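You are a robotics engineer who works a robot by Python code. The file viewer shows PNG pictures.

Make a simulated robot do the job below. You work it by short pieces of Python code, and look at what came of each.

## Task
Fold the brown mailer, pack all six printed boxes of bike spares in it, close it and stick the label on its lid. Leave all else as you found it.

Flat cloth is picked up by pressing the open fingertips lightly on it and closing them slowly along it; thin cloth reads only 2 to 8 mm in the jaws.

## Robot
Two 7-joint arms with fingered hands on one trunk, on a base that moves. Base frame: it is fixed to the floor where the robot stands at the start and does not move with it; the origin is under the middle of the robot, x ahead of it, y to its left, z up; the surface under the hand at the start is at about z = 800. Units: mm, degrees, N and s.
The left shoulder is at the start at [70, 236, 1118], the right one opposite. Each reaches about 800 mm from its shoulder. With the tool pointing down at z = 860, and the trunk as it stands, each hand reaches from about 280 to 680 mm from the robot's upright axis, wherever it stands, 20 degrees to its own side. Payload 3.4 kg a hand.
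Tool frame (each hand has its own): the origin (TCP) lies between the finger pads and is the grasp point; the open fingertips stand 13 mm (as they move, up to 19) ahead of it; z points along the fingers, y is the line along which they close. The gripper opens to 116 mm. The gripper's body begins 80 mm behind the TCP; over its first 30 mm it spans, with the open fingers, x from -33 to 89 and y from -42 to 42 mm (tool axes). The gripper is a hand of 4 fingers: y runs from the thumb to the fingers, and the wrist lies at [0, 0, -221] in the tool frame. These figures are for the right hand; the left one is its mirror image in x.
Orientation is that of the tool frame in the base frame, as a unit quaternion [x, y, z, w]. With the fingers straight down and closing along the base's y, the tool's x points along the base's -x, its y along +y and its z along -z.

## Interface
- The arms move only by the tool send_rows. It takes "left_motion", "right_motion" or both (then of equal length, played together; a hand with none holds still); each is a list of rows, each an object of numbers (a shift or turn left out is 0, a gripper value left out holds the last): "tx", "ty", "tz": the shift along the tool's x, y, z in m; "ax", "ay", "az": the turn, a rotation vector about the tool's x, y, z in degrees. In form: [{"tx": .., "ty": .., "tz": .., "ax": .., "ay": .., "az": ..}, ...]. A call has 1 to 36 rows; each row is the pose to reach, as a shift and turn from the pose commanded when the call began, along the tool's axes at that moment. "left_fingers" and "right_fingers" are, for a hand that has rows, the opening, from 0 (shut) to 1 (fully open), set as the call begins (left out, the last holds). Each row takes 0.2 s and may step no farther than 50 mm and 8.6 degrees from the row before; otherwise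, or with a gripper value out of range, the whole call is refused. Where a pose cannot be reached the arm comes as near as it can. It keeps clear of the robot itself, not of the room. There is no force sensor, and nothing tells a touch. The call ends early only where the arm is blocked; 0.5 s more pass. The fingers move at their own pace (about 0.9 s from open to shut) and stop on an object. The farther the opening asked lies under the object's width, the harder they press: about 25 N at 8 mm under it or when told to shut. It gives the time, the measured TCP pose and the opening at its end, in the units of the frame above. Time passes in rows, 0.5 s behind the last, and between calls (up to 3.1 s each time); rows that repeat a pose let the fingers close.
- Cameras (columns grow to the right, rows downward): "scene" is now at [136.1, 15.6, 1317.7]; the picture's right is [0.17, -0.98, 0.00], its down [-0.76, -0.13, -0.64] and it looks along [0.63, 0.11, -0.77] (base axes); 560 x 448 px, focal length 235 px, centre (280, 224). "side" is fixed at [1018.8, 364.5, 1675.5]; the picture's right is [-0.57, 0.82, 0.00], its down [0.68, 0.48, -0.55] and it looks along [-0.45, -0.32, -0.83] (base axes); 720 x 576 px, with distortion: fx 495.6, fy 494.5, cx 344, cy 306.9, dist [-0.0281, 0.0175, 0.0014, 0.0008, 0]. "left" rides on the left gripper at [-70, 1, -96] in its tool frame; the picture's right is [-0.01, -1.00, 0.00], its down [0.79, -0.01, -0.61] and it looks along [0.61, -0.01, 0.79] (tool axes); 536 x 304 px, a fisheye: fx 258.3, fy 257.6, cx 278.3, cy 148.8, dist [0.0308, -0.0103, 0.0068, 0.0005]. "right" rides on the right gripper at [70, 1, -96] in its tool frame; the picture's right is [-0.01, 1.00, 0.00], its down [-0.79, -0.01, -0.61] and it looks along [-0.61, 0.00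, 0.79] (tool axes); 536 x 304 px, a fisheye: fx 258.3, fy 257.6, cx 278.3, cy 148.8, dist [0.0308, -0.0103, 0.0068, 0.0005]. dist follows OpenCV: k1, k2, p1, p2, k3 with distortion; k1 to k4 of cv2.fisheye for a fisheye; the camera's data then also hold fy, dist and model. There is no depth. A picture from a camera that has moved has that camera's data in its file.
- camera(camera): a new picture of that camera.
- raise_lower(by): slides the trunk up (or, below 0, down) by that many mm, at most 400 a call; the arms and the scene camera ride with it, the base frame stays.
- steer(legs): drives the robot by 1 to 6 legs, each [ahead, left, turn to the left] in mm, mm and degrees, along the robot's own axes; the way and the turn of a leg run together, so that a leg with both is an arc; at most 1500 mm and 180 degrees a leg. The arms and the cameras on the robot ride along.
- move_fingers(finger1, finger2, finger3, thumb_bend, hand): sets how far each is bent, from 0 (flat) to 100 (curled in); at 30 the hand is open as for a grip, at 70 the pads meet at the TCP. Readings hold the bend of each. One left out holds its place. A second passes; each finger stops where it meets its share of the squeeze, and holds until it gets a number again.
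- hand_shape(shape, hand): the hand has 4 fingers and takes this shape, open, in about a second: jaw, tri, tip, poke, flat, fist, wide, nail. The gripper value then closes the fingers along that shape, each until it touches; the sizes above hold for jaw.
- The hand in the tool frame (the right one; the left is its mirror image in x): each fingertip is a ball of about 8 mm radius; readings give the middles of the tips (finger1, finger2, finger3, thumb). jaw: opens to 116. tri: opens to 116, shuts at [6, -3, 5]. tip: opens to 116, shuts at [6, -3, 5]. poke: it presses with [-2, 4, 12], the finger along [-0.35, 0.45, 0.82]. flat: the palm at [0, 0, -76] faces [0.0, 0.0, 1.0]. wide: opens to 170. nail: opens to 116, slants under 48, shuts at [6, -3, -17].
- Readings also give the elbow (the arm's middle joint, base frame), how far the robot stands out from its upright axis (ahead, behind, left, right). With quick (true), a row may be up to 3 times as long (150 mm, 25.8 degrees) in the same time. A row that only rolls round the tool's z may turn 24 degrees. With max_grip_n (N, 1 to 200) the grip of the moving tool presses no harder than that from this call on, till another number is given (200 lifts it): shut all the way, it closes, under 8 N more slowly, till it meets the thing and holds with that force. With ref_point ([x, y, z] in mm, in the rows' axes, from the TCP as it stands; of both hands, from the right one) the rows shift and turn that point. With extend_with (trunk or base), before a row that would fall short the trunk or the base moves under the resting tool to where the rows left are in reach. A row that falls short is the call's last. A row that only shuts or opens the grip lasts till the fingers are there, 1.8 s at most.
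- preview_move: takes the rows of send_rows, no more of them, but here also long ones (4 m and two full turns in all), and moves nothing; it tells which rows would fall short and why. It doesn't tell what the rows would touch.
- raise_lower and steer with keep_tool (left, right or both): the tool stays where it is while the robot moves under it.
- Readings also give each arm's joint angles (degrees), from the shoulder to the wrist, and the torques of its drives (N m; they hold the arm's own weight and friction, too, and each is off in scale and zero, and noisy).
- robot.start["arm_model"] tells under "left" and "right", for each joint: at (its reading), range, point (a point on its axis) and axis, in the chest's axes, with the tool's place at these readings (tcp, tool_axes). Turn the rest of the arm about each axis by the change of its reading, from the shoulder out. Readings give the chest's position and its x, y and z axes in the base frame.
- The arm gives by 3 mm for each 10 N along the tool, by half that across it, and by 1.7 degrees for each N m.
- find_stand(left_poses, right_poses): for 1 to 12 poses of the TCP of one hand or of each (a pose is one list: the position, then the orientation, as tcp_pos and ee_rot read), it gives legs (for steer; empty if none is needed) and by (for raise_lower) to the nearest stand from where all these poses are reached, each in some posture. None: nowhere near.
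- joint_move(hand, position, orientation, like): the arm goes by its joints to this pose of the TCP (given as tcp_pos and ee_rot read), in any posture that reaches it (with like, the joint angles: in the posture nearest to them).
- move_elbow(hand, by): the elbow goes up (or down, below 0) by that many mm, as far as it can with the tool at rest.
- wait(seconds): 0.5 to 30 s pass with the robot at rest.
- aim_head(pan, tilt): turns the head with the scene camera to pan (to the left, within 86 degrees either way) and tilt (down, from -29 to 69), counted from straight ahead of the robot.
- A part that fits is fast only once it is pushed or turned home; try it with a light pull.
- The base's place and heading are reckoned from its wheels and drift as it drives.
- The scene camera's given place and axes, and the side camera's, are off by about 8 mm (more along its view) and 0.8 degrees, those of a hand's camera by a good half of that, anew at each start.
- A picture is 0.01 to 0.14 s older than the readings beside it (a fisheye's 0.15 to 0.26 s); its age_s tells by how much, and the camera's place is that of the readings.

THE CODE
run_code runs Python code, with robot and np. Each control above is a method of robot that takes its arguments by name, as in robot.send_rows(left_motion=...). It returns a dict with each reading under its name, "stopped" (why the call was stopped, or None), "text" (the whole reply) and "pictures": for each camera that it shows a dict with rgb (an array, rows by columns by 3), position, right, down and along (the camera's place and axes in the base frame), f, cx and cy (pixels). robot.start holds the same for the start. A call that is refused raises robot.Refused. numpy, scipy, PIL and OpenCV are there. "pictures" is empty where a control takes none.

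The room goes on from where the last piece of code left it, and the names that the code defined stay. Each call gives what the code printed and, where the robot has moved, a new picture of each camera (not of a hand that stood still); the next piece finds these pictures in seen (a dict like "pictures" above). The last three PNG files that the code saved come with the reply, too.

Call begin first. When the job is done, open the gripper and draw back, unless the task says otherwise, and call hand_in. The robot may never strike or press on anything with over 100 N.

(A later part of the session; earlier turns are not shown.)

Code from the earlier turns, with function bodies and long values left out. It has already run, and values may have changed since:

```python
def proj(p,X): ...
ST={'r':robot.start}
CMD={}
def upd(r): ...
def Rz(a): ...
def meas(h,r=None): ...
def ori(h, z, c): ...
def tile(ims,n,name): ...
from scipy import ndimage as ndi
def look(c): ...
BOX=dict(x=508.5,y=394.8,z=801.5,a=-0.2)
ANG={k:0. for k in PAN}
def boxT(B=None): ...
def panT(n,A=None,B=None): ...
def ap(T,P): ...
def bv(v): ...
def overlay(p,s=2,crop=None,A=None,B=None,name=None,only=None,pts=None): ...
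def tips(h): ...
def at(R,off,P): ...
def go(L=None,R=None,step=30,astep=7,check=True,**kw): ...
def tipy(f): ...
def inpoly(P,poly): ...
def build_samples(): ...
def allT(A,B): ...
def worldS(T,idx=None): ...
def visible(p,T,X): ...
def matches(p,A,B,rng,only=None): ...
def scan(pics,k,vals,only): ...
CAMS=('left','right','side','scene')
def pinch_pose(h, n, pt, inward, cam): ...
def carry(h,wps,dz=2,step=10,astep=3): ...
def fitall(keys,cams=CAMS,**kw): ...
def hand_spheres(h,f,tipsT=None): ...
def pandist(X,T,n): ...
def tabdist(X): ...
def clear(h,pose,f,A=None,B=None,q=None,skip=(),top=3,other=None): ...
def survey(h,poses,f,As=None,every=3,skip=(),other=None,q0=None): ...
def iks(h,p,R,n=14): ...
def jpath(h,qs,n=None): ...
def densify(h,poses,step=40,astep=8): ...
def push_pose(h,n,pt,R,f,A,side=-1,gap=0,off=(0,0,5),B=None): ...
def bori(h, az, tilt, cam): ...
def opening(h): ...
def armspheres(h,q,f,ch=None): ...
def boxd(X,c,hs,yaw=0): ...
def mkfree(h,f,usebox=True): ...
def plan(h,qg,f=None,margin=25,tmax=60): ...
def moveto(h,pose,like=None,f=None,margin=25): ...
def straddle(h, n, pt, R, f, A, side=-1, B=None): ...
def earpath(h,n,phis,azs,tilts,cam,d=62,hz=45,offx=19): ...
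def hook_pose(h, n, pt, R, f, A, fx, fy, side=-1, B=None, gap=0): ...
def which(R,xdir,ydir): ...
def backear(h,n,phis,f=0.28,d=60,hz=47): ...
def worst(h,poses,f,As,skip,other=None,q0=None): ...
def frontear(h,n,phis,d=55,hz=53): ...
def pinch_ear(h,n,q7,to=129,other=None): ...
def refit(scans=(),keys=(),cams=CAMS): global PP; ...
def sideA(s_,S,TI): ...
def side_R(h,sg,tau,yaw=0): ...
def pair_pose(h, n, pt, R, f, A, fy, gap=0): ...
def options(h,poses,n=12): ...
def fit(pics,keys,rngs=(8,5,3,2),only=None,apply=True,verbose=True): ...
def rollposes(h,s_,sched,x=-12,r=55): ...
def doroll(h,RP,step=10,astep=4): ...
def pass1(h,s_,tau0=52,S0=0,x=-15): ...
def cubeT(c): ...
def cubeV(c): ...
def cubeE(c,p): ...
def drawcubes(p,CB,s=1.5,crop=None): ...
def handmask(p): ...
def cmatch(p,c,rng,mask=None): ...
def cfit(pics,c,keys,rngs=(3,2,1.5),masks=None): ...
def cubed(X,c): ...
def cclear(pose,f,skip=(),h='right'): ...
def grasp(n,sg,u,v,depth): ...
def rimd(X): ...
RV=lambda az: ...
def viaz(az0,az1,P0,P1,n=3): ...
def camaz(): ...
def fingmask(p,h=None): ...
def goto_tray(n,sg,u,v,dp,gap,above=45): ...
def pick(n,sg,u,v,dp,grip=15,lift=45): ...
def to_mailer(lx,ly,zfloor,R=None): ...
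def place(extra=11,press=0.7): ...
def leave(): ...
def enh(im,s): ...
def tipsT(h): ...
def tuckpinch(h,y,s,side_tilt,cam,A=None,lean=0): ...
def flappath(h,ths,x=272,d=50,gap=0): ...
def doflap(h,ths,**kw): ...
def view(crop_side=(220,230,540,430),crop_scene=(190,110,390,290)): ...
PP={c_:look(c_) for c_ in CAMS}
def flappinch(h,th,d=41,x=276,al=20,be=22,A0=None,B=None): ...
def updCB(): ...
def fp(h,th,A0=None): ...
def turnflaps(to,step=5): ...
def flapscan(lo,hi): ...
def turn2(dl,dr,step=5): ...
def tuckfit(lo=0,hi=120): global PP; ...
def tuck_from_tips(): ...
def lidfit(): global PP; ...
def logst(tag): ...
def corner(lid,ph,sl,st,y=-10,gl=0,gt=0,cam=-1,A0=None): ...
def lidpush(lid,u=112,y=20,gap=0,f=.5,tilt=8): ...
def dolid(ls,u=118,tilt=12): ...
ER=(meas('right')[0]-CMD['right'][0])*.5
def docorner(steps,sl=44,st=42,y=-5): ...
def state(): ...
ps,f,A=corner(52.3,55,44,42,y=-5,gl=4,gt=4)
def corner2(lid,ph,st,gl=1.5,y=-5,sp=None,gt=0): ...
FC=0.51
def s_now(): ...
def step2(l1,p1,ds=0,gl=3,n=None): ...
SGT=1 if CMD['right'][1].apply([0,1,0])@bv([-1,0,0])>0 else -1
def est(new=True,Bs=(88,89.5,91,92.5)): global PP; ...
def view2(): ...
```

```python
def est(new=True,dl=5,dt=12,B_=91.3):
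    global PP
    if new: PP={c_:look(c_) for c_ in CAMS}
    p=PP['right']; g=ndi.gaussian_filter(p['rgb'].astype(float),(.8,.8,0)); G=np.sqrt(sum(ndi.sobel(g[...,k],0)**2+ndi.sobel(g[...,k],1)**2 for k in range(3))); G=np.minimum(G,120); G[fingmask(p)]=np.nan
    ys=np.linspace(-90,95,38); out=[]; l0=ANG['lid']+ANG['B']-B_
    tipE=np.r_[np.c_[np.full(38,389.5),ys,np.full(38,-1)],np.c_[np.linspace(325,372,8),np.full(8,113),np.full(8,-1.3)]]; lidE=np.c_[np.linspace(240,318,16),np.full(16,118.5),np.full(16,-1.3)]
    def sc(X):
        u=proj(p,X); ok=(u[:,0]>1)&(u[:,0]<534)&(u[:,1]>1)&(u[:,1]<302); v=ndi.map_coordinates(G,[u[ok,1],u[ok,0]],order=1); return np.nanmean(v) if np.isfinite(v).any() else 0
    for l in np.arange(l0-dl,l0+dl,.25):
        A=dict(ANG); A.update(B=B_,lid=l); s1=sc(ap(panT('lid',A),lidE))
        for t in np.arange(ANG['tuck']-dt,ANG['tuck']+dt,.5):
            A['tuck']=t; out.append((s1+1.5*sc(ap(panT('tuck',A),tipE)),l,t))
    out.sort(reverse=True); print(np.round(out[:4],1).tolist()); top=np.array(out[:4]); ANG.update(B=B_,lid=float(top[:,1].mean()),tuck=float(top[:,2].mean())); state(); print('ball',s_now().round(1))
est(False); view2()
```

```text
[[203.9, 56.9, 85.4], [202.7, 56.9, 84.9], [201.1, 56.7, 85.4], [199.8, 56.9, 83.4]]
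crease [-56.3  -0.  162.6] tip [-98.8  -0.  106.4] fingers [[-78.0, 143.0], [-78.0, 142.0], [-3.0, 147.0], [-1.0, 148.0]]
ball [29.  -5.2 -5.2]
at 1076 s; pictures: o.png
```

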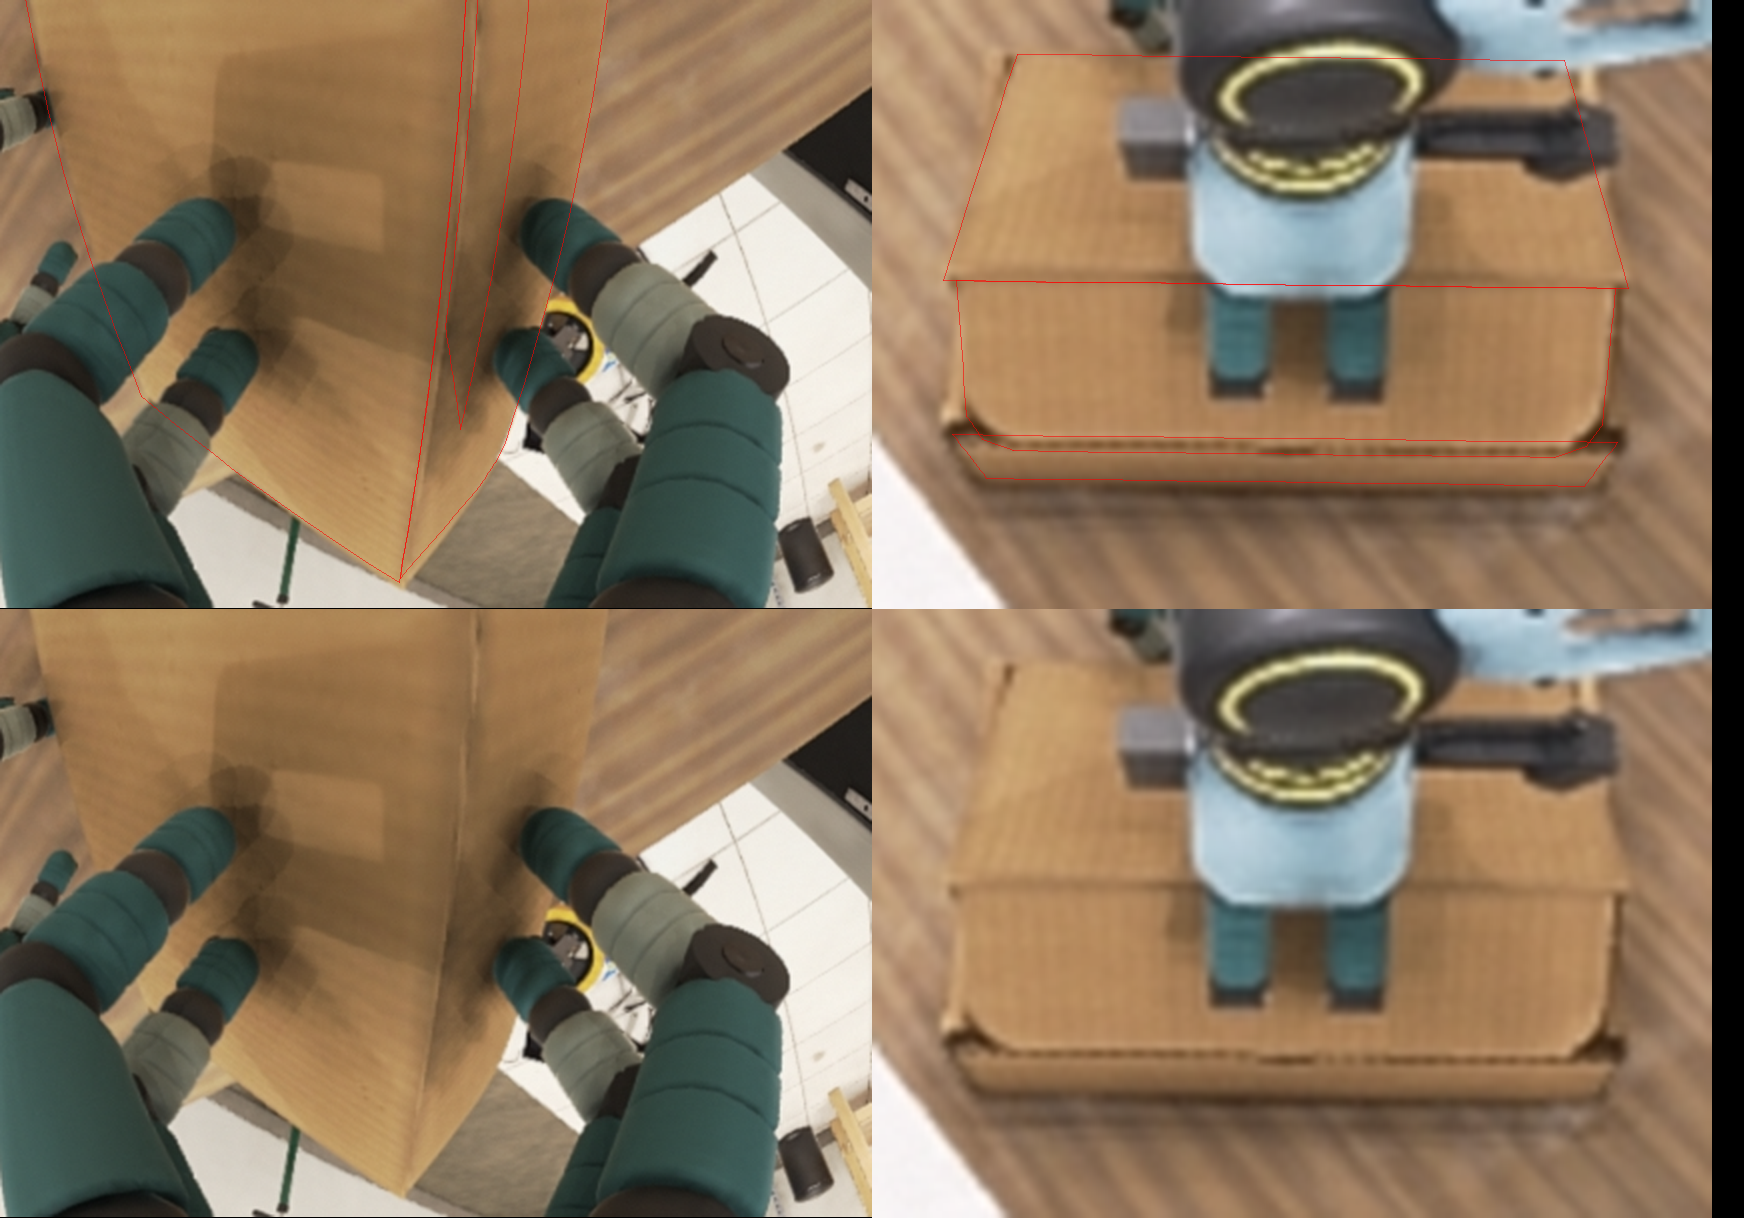

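```python
step2(ANG['lid'],104,ds=1,gl=2)
est(); view2(); print('errL',Rz(-BOX['a']).apply(meas('left')[0]-CMD['left'][0]).round(1))
```

```text
offset [ 4.3 -0.  -4.2]
[[290.7, 57.9, 101.5], [288.8, 57.6, 101.5], [285.0, 57.9, 101.0], [284.8, 57.6, 101.0]]
crease [-57.6   0.  160.5] tip [-81.3   0.   94.2] fingers [[-72.0, 134.0], [-73.0, 135.0], [2.0, 136.0], [4.0, 136.0]]
ball [29.6 -4.6 -5.2]
errL [-2.6 -0.   0.5]
at 1078 s; pictures: scene, right, side, o.png
```

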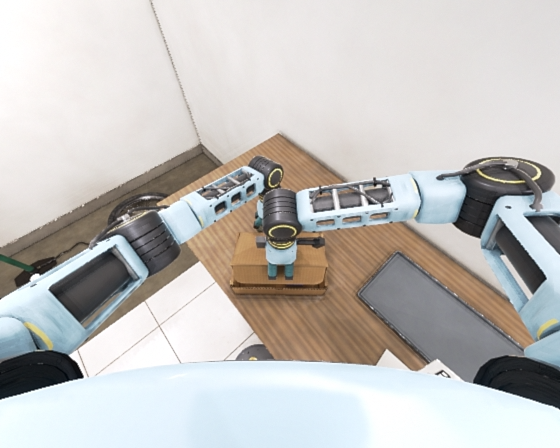

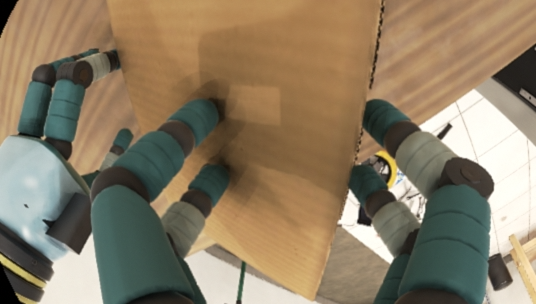

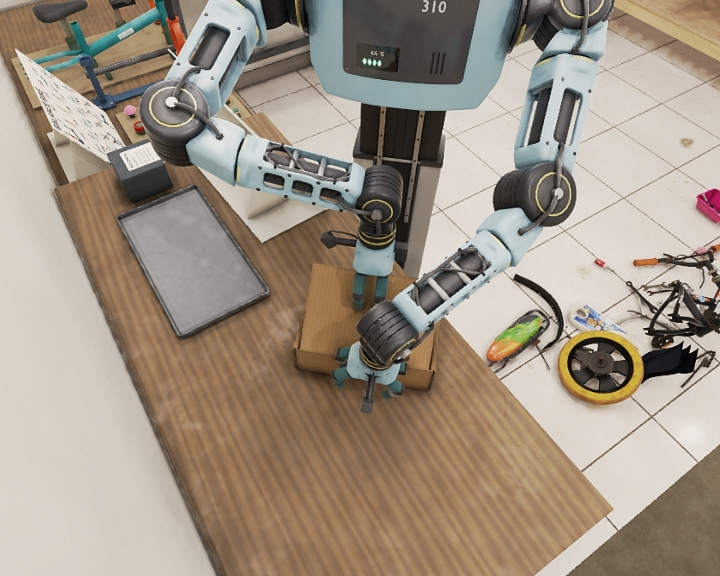

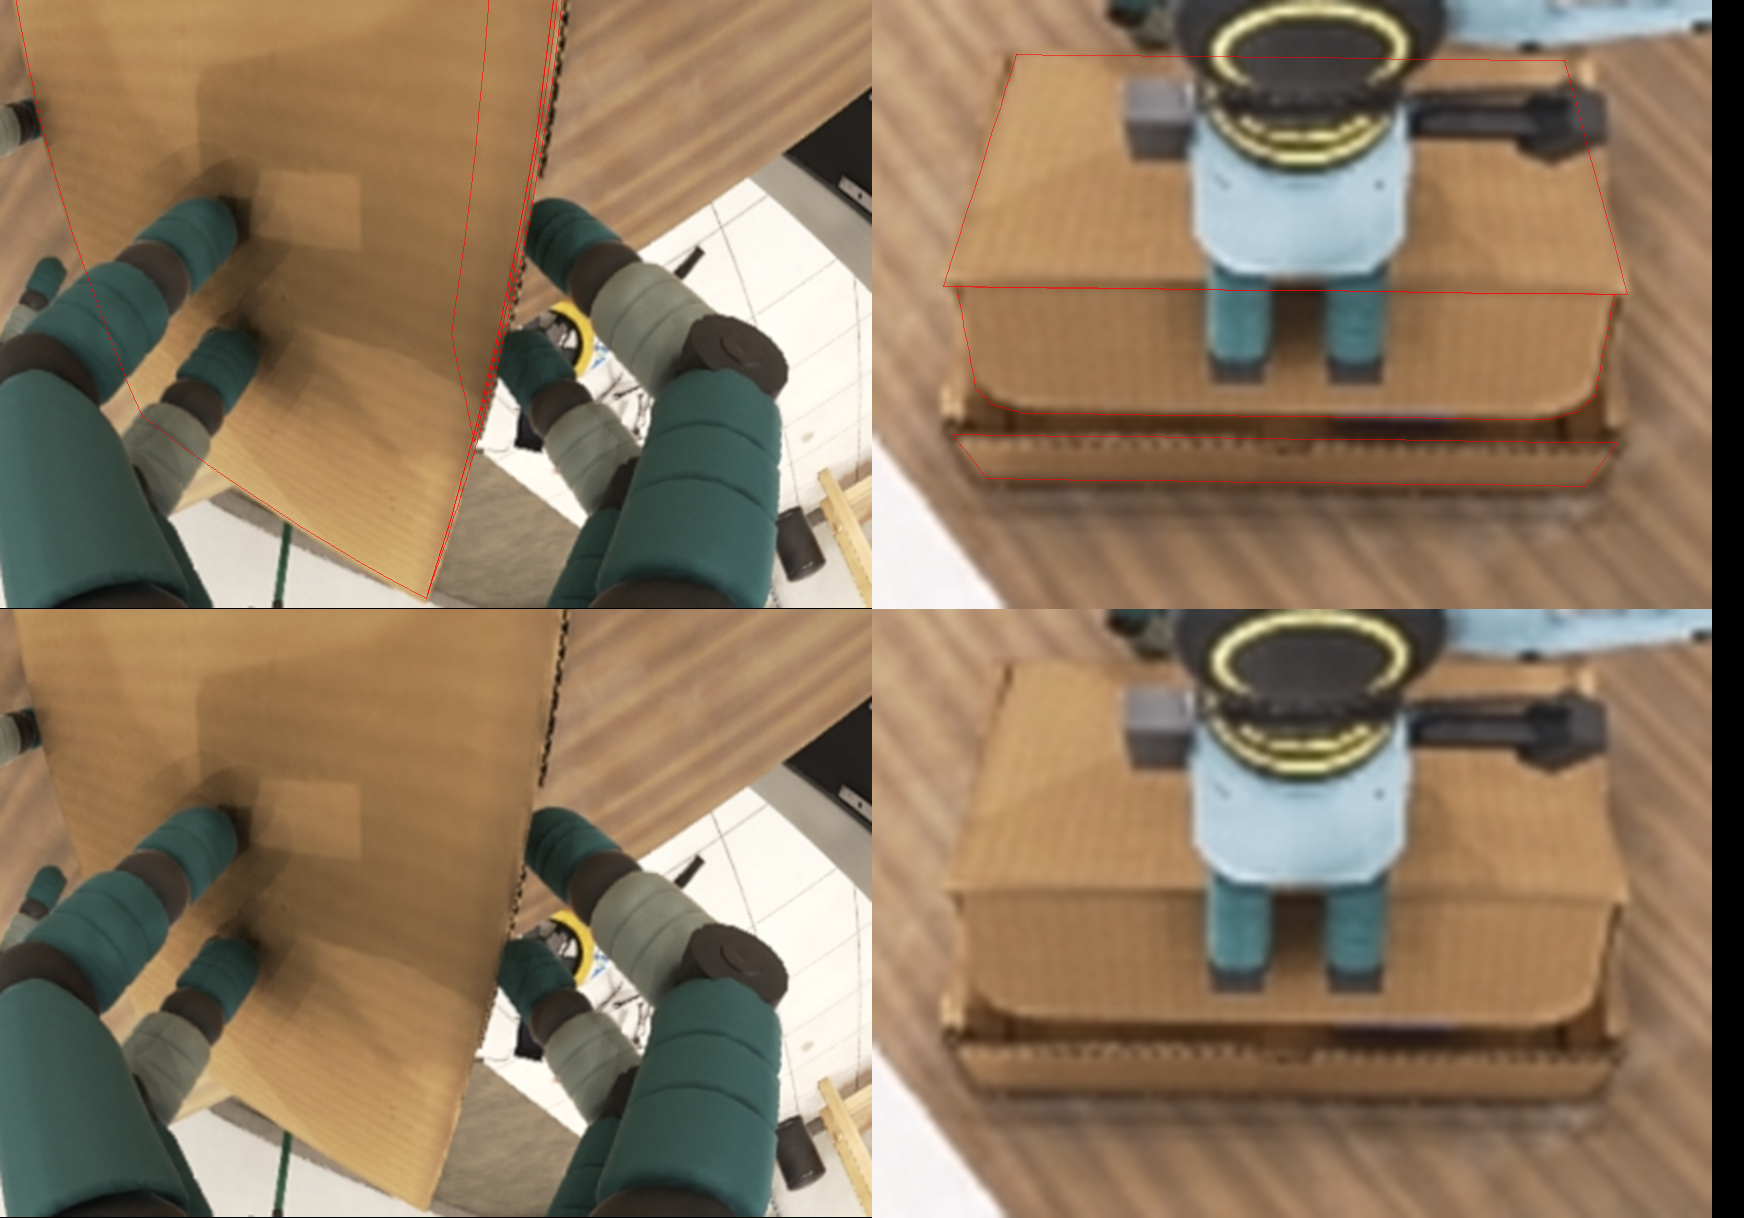

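```python
step2(62.5,106.5,ds=0,gl=-1)
est(dl=4,dt=8); view2(); print('errL',Rz(-BOX['a']).apply(meas('left')[0]-CMD['left'][0]).round(1))
```

```text
offset [ 6.2 -0.  -3.1]
[[225.2, 61.3, 98.5], [219.0, 61.0, 98.5], [218.5, 61.5, 98.5], [218.3, 61.8, 98.5]]
crease [-62.5   0.  151.7] tip [-85.2   0.   85. ] fingers [[-76.0, 122.0], [-76.0, 121.0], [1.0, 128.0], [1.0, 127.0]]
ball [32.9 -4.5 -2.9]
errL [-2.6 -0.   0.5]
at 1080 s; pictures: scene, right, side, o.png
```

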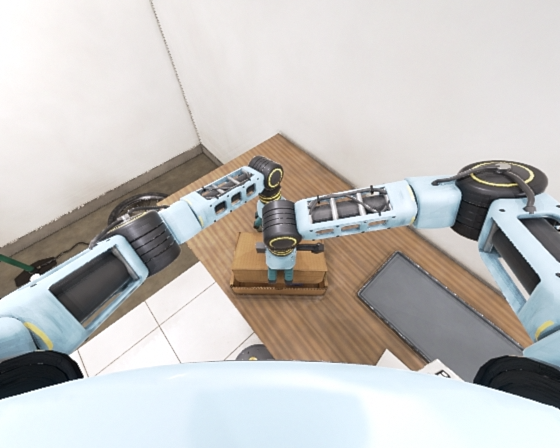

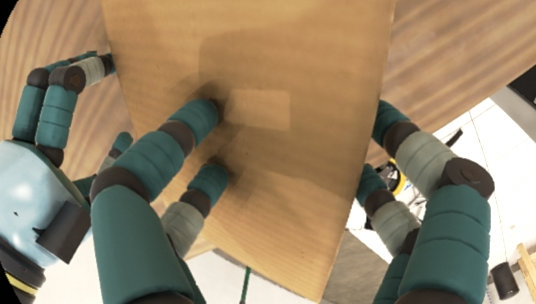

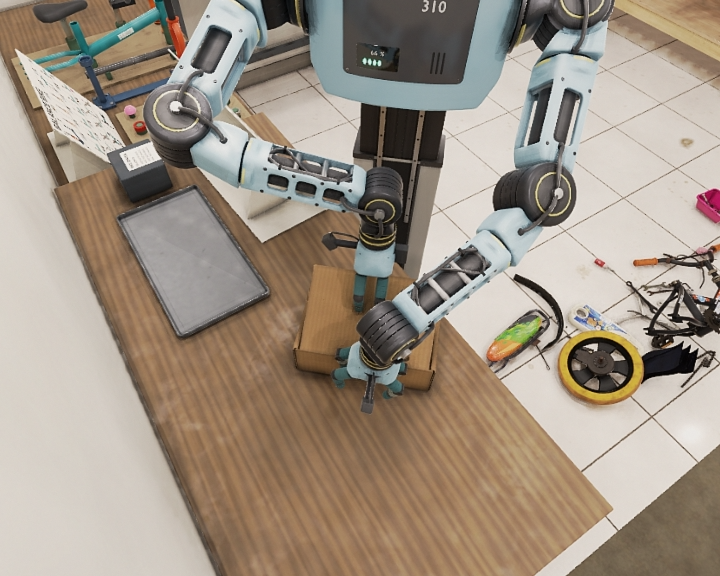

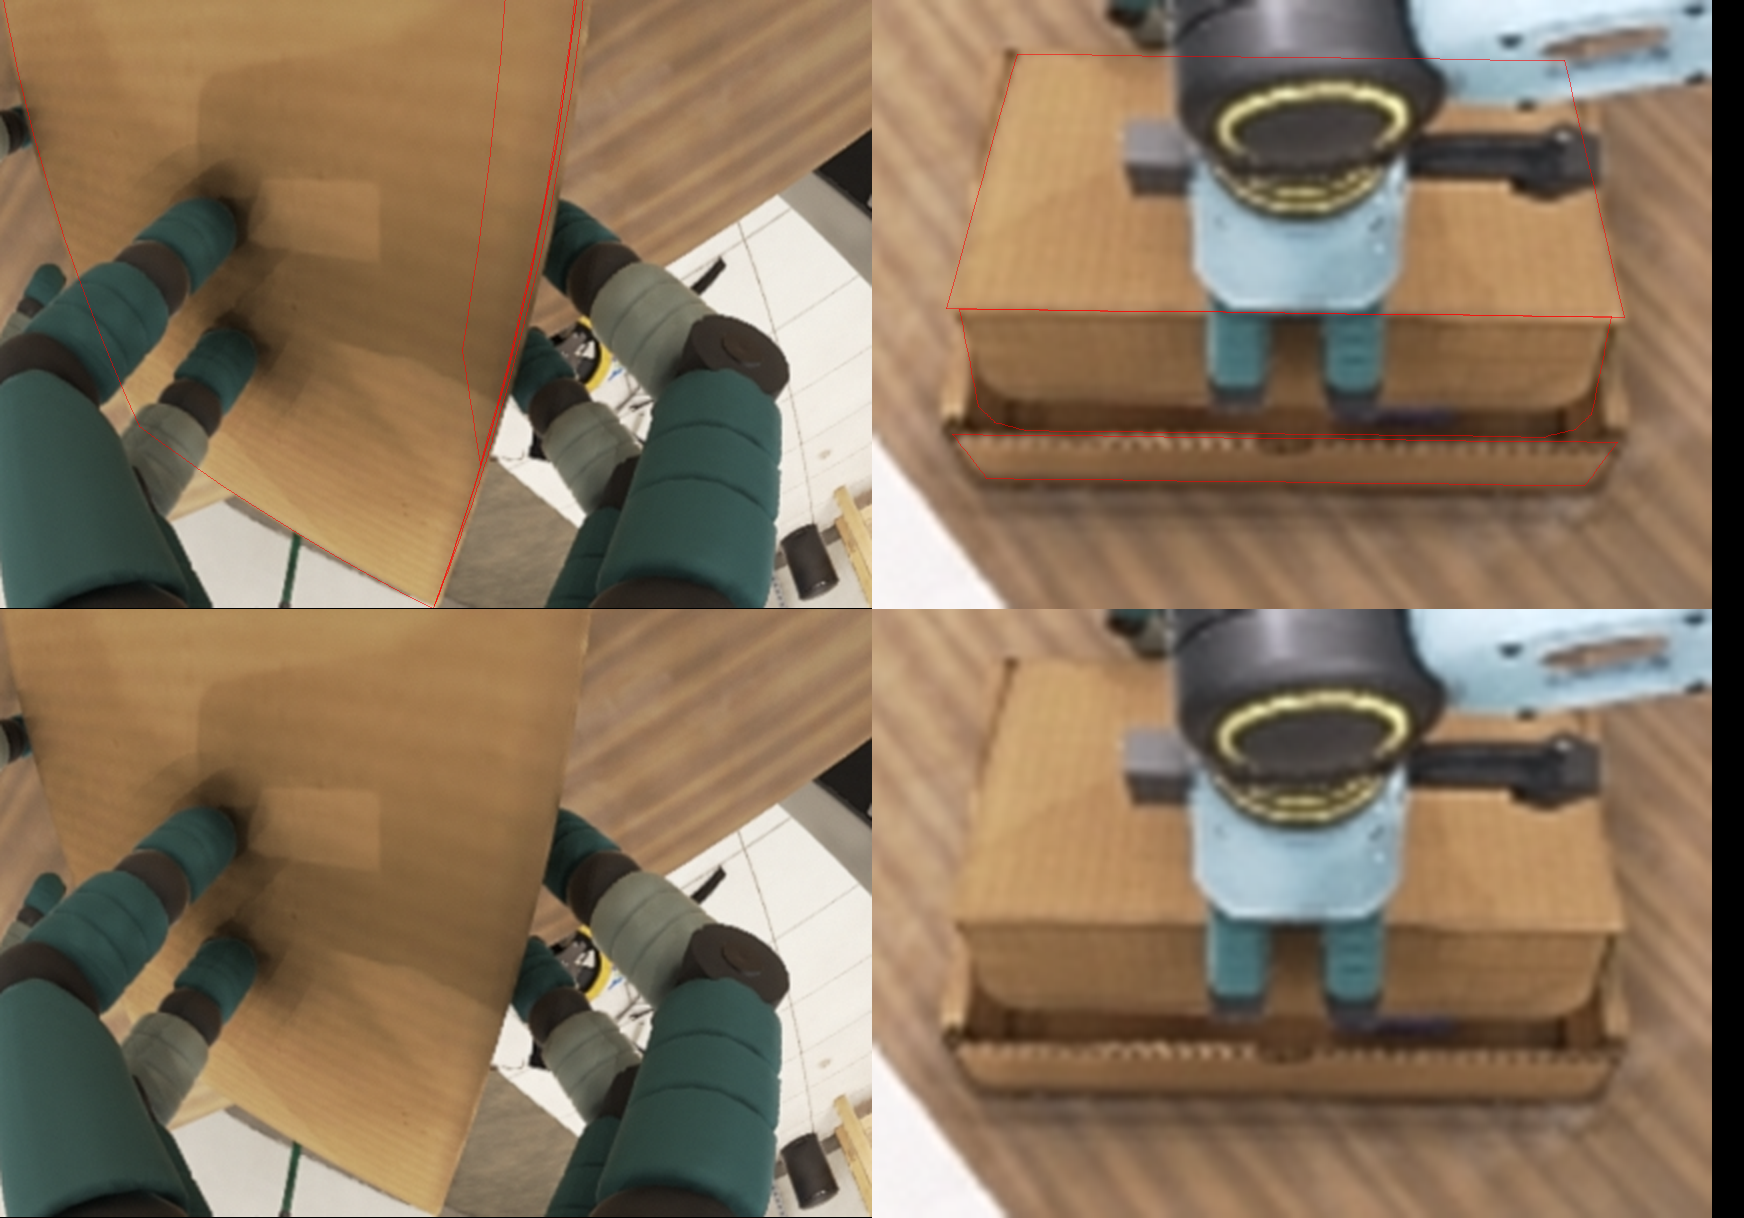

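```python
import inspect
PP={c_:look(c_) for c_ in CAMS}
ANG['tuck']=108
state(); print(s_now())
view2()
tile([overlay(PP['left'],1.5,only=[]),overlay(PP['right'],1.5,only=[]),overlay(PP['side'],4,(300,260,500,400),only=[]),overlay(PP['scene'],4,(190,180,390,320),only=[])],2,'p.png')
```

```text
crease [-62.5   0.  151.7] tip [-73.9   0.   82.1] fingers [[-76.0, 122.0], [-76.0, 121.0], [1.0, 128.0], [1.0, 127.0]]
[31.95 -4.52 -8.33]
at 1080 s; pictures: o.png, p.png
```

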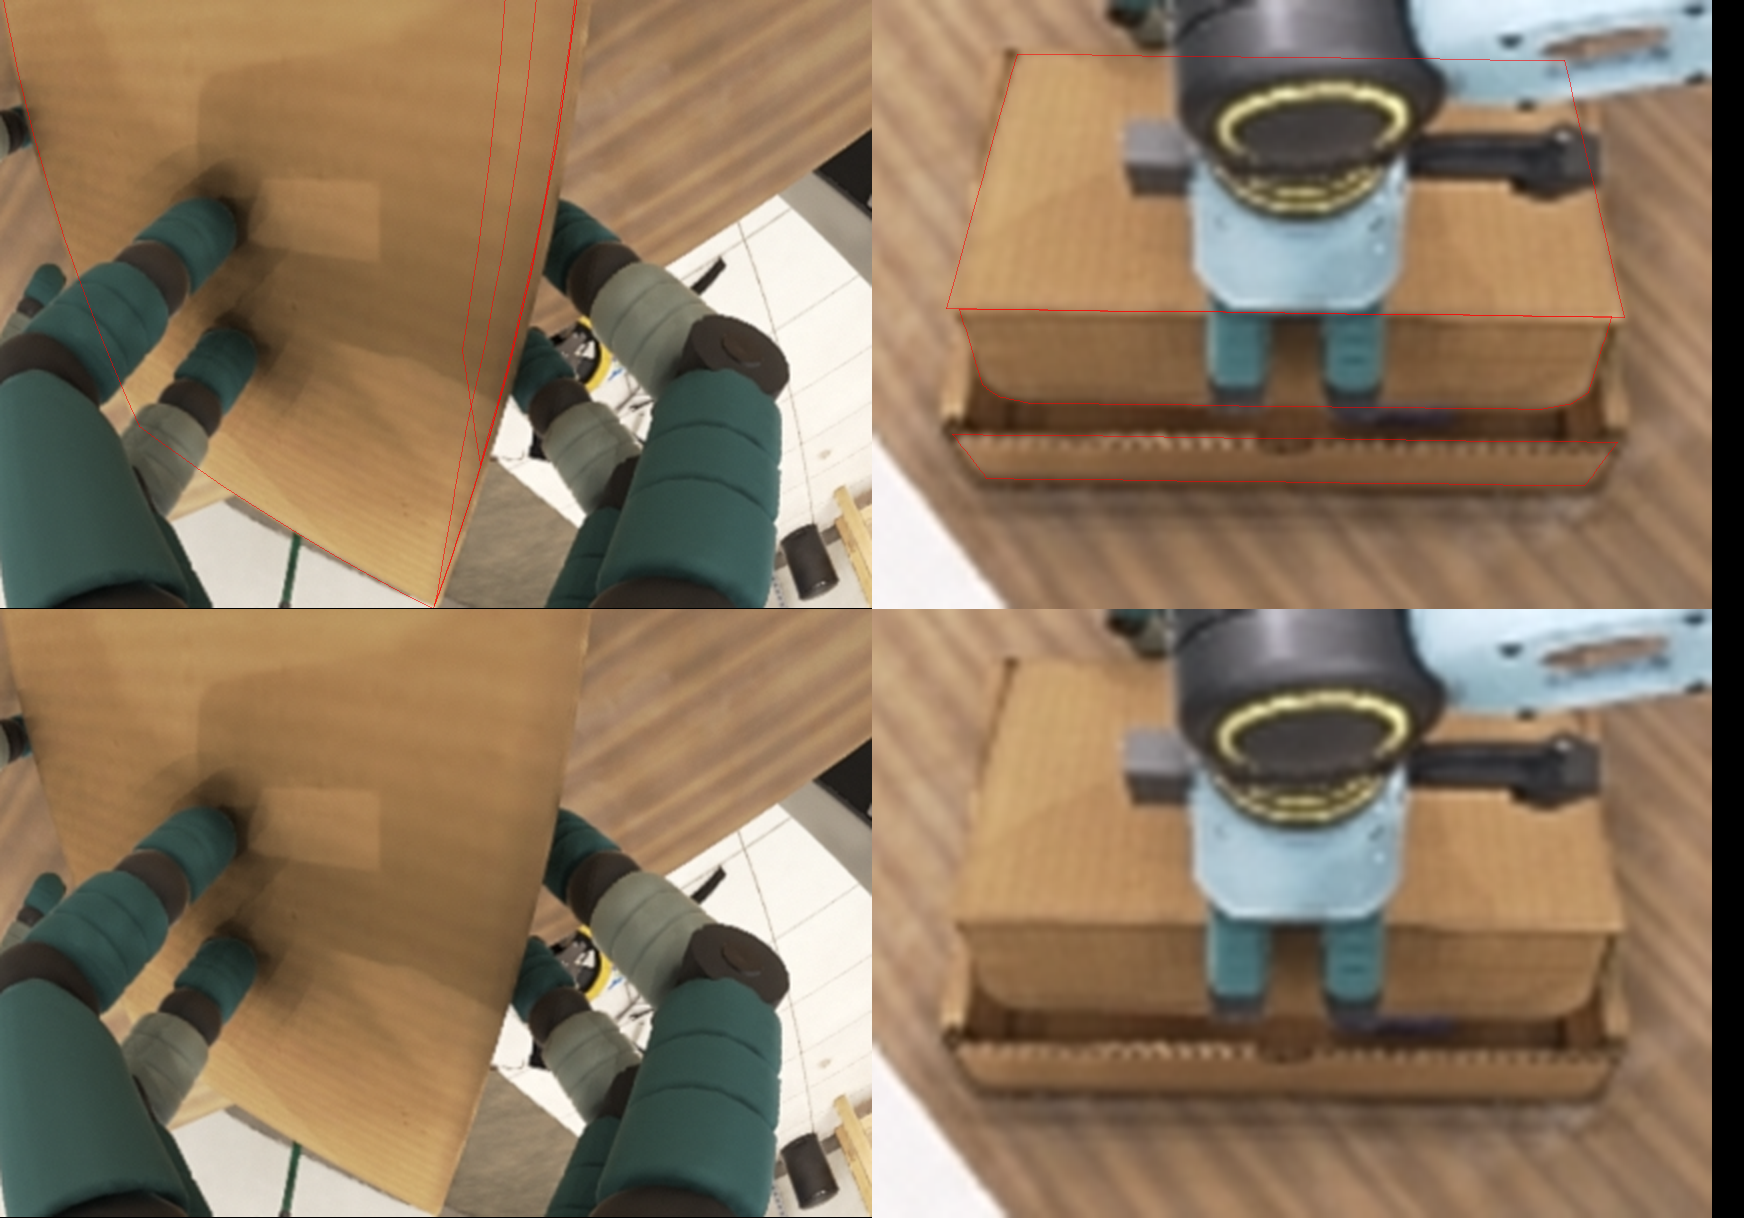

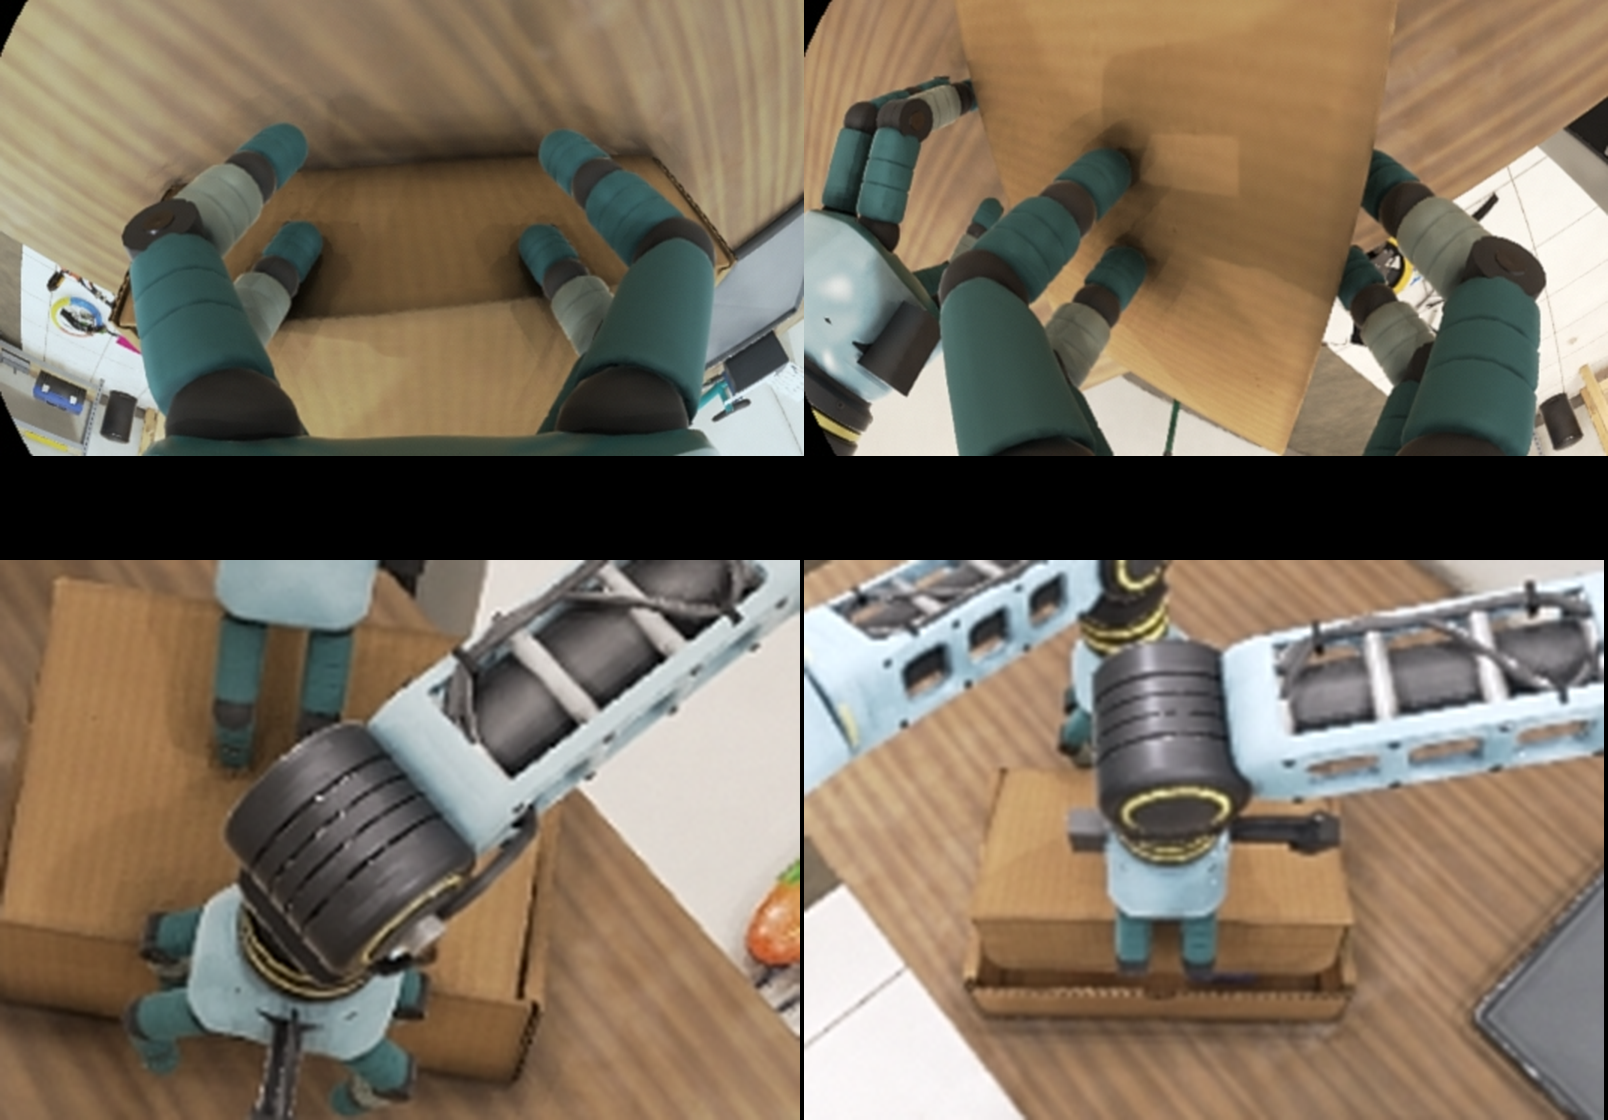

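```python
step2(68,107,gl=-1)
PP={c_:look(c_) for c_ in CAMS}
state(); print(s_now()); view2()
```

```text
offset [ 5.   0.  -3.5]
crease [-70.   -0.  134.9] tip [-74.5  -0.   64.5] fingers [[-78.0, 101.0], [-77.0, 101.0], [-4.0, 117.0], [-4.0, 117.0]]
[34.14 -4.66 -5.38]
at 1082 s; pictures: scene, right, side, o.png
```

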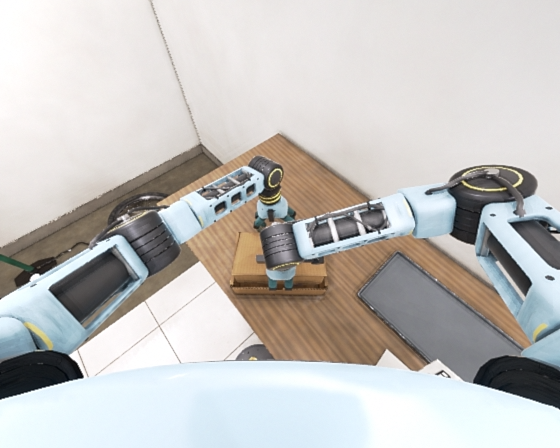

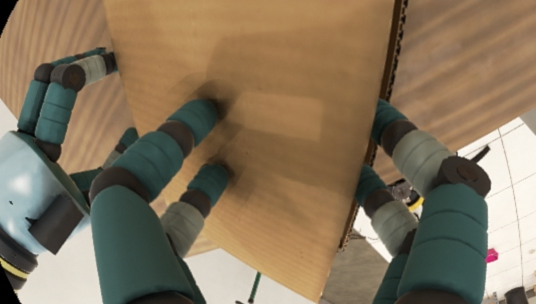

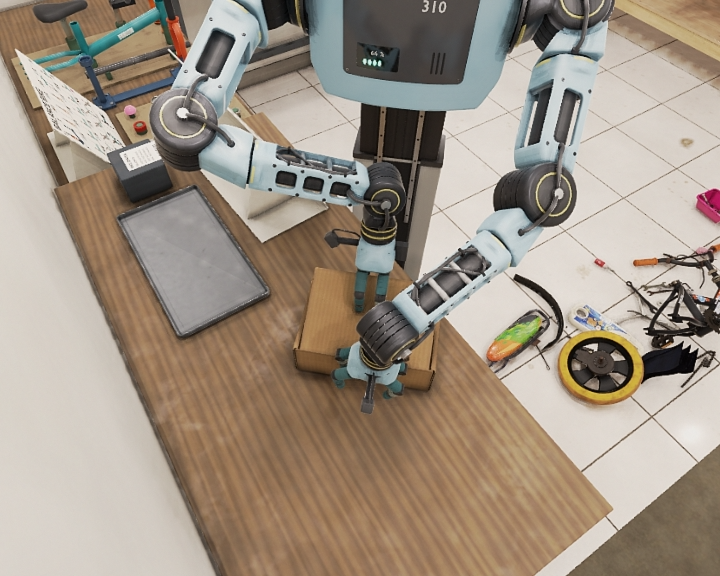

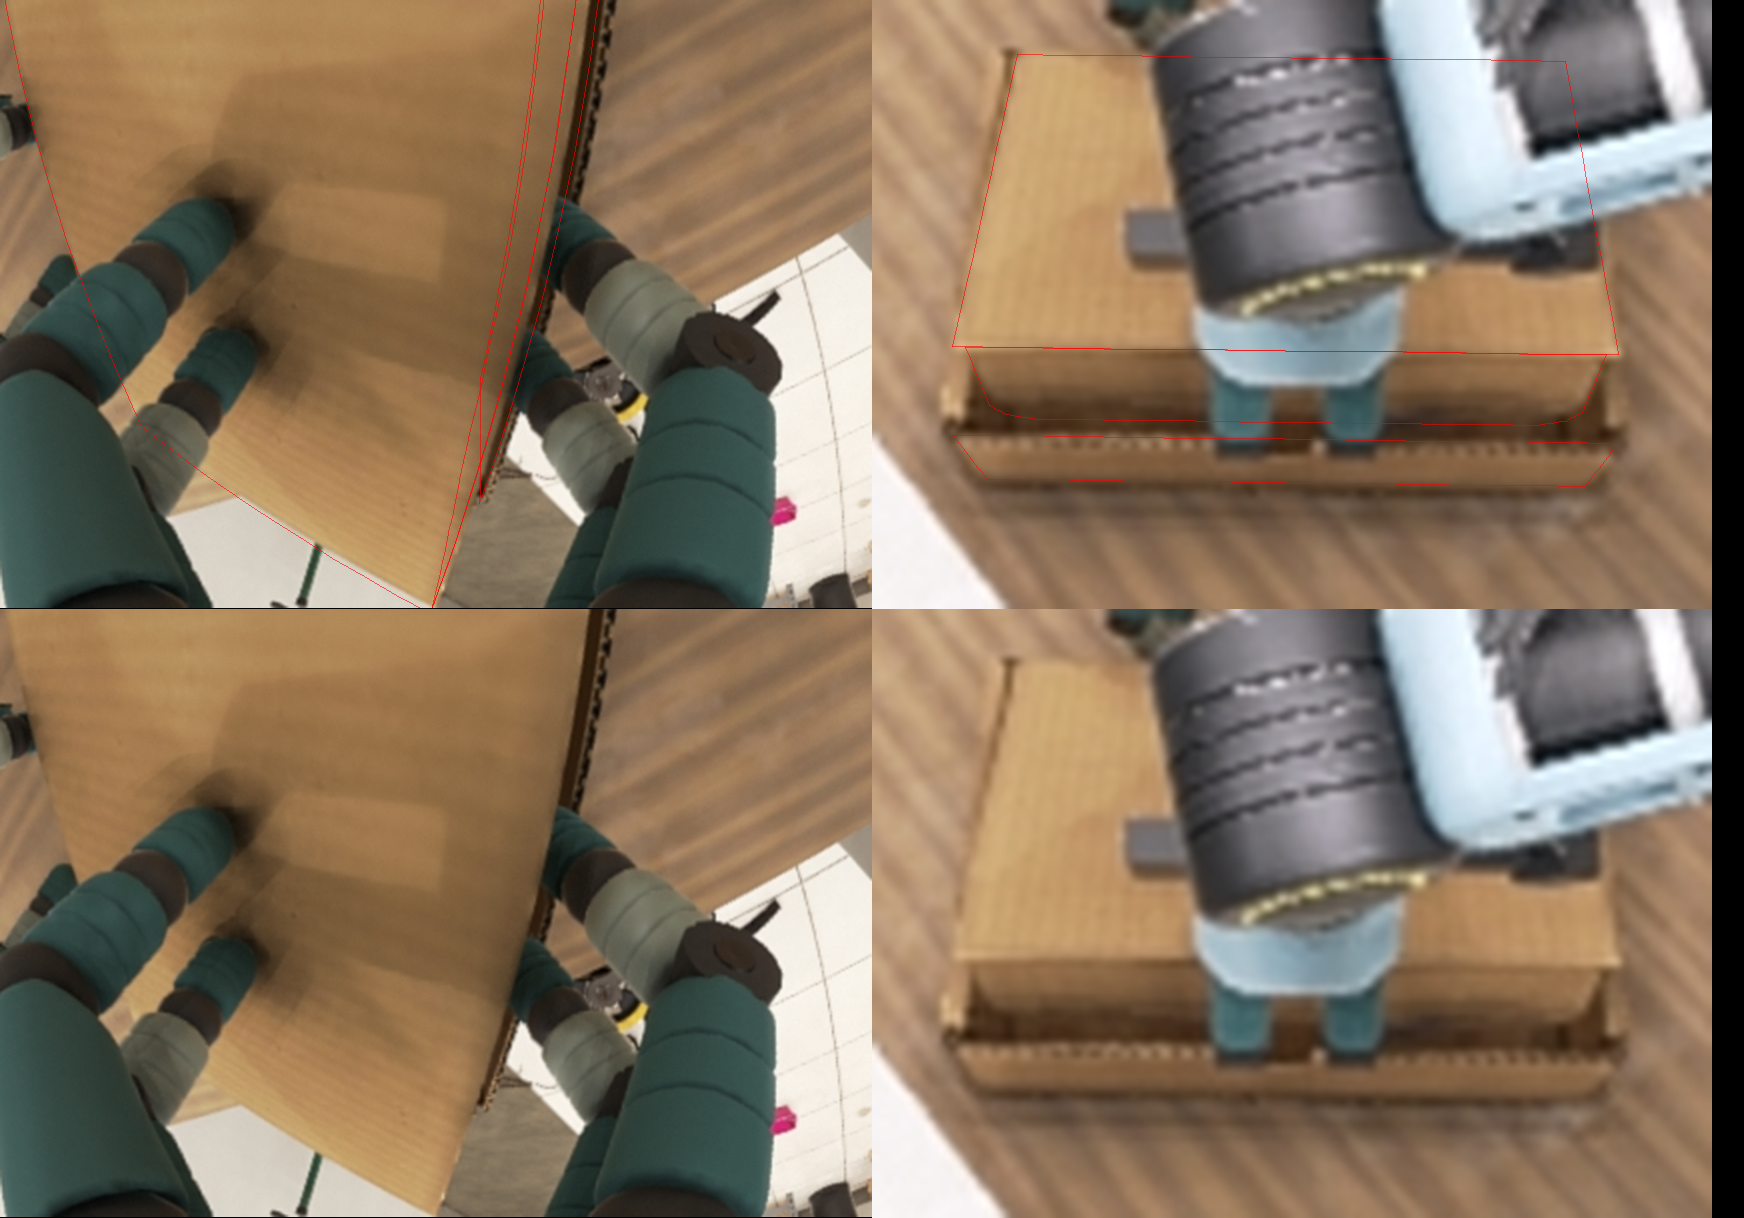

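```python
print({k:v for k,v in ST['r'].items() if 'right' in k and ('bend' in k or 'finger' in k)})
ANG['tuck']=110
step2(70,108,gl=-1)
upd(robot.move_fingers(finger1=28,finger2=28,hand='right'))
print({k:v for k,v in ST['r'].items() if 'right' in k and ('bend' in k or 'finger' in k)})
PP={c_:look(c_) for c_ in CAMS}
ANG['tuck']=99
state(); view2()
```

```text
{'right_bend': [50.0, 50.0, 49.0, 49.0], 'right_fingertips': [[19.3, 37.4, 5.3], [-19.4, 37.0, 5.1], [-19.3, -38.6, 4.8], [18.9, -38.4, 5.1]]}
offset [ 3.4 -0.  -1.1]
{'right_bend': [37.0, 36.0, 49.0, 50.0], 'right_fingertips': [[18.8, 56.0, 6.3], [-19.0, 56.5, 6.1], [-19.3, -38.6, 4.8], [18.9, -38.4, 5.1]]}
crease [-71.9  -0.  129.6] tip [-83.7  -0.   60.1] fingers [[-96.0, 89.0], [-96.0, 89.0], [-5.0, 116.0], [-5.0, 116.0]]
at 1085 s; pictures: scene, right, side, o.png
```

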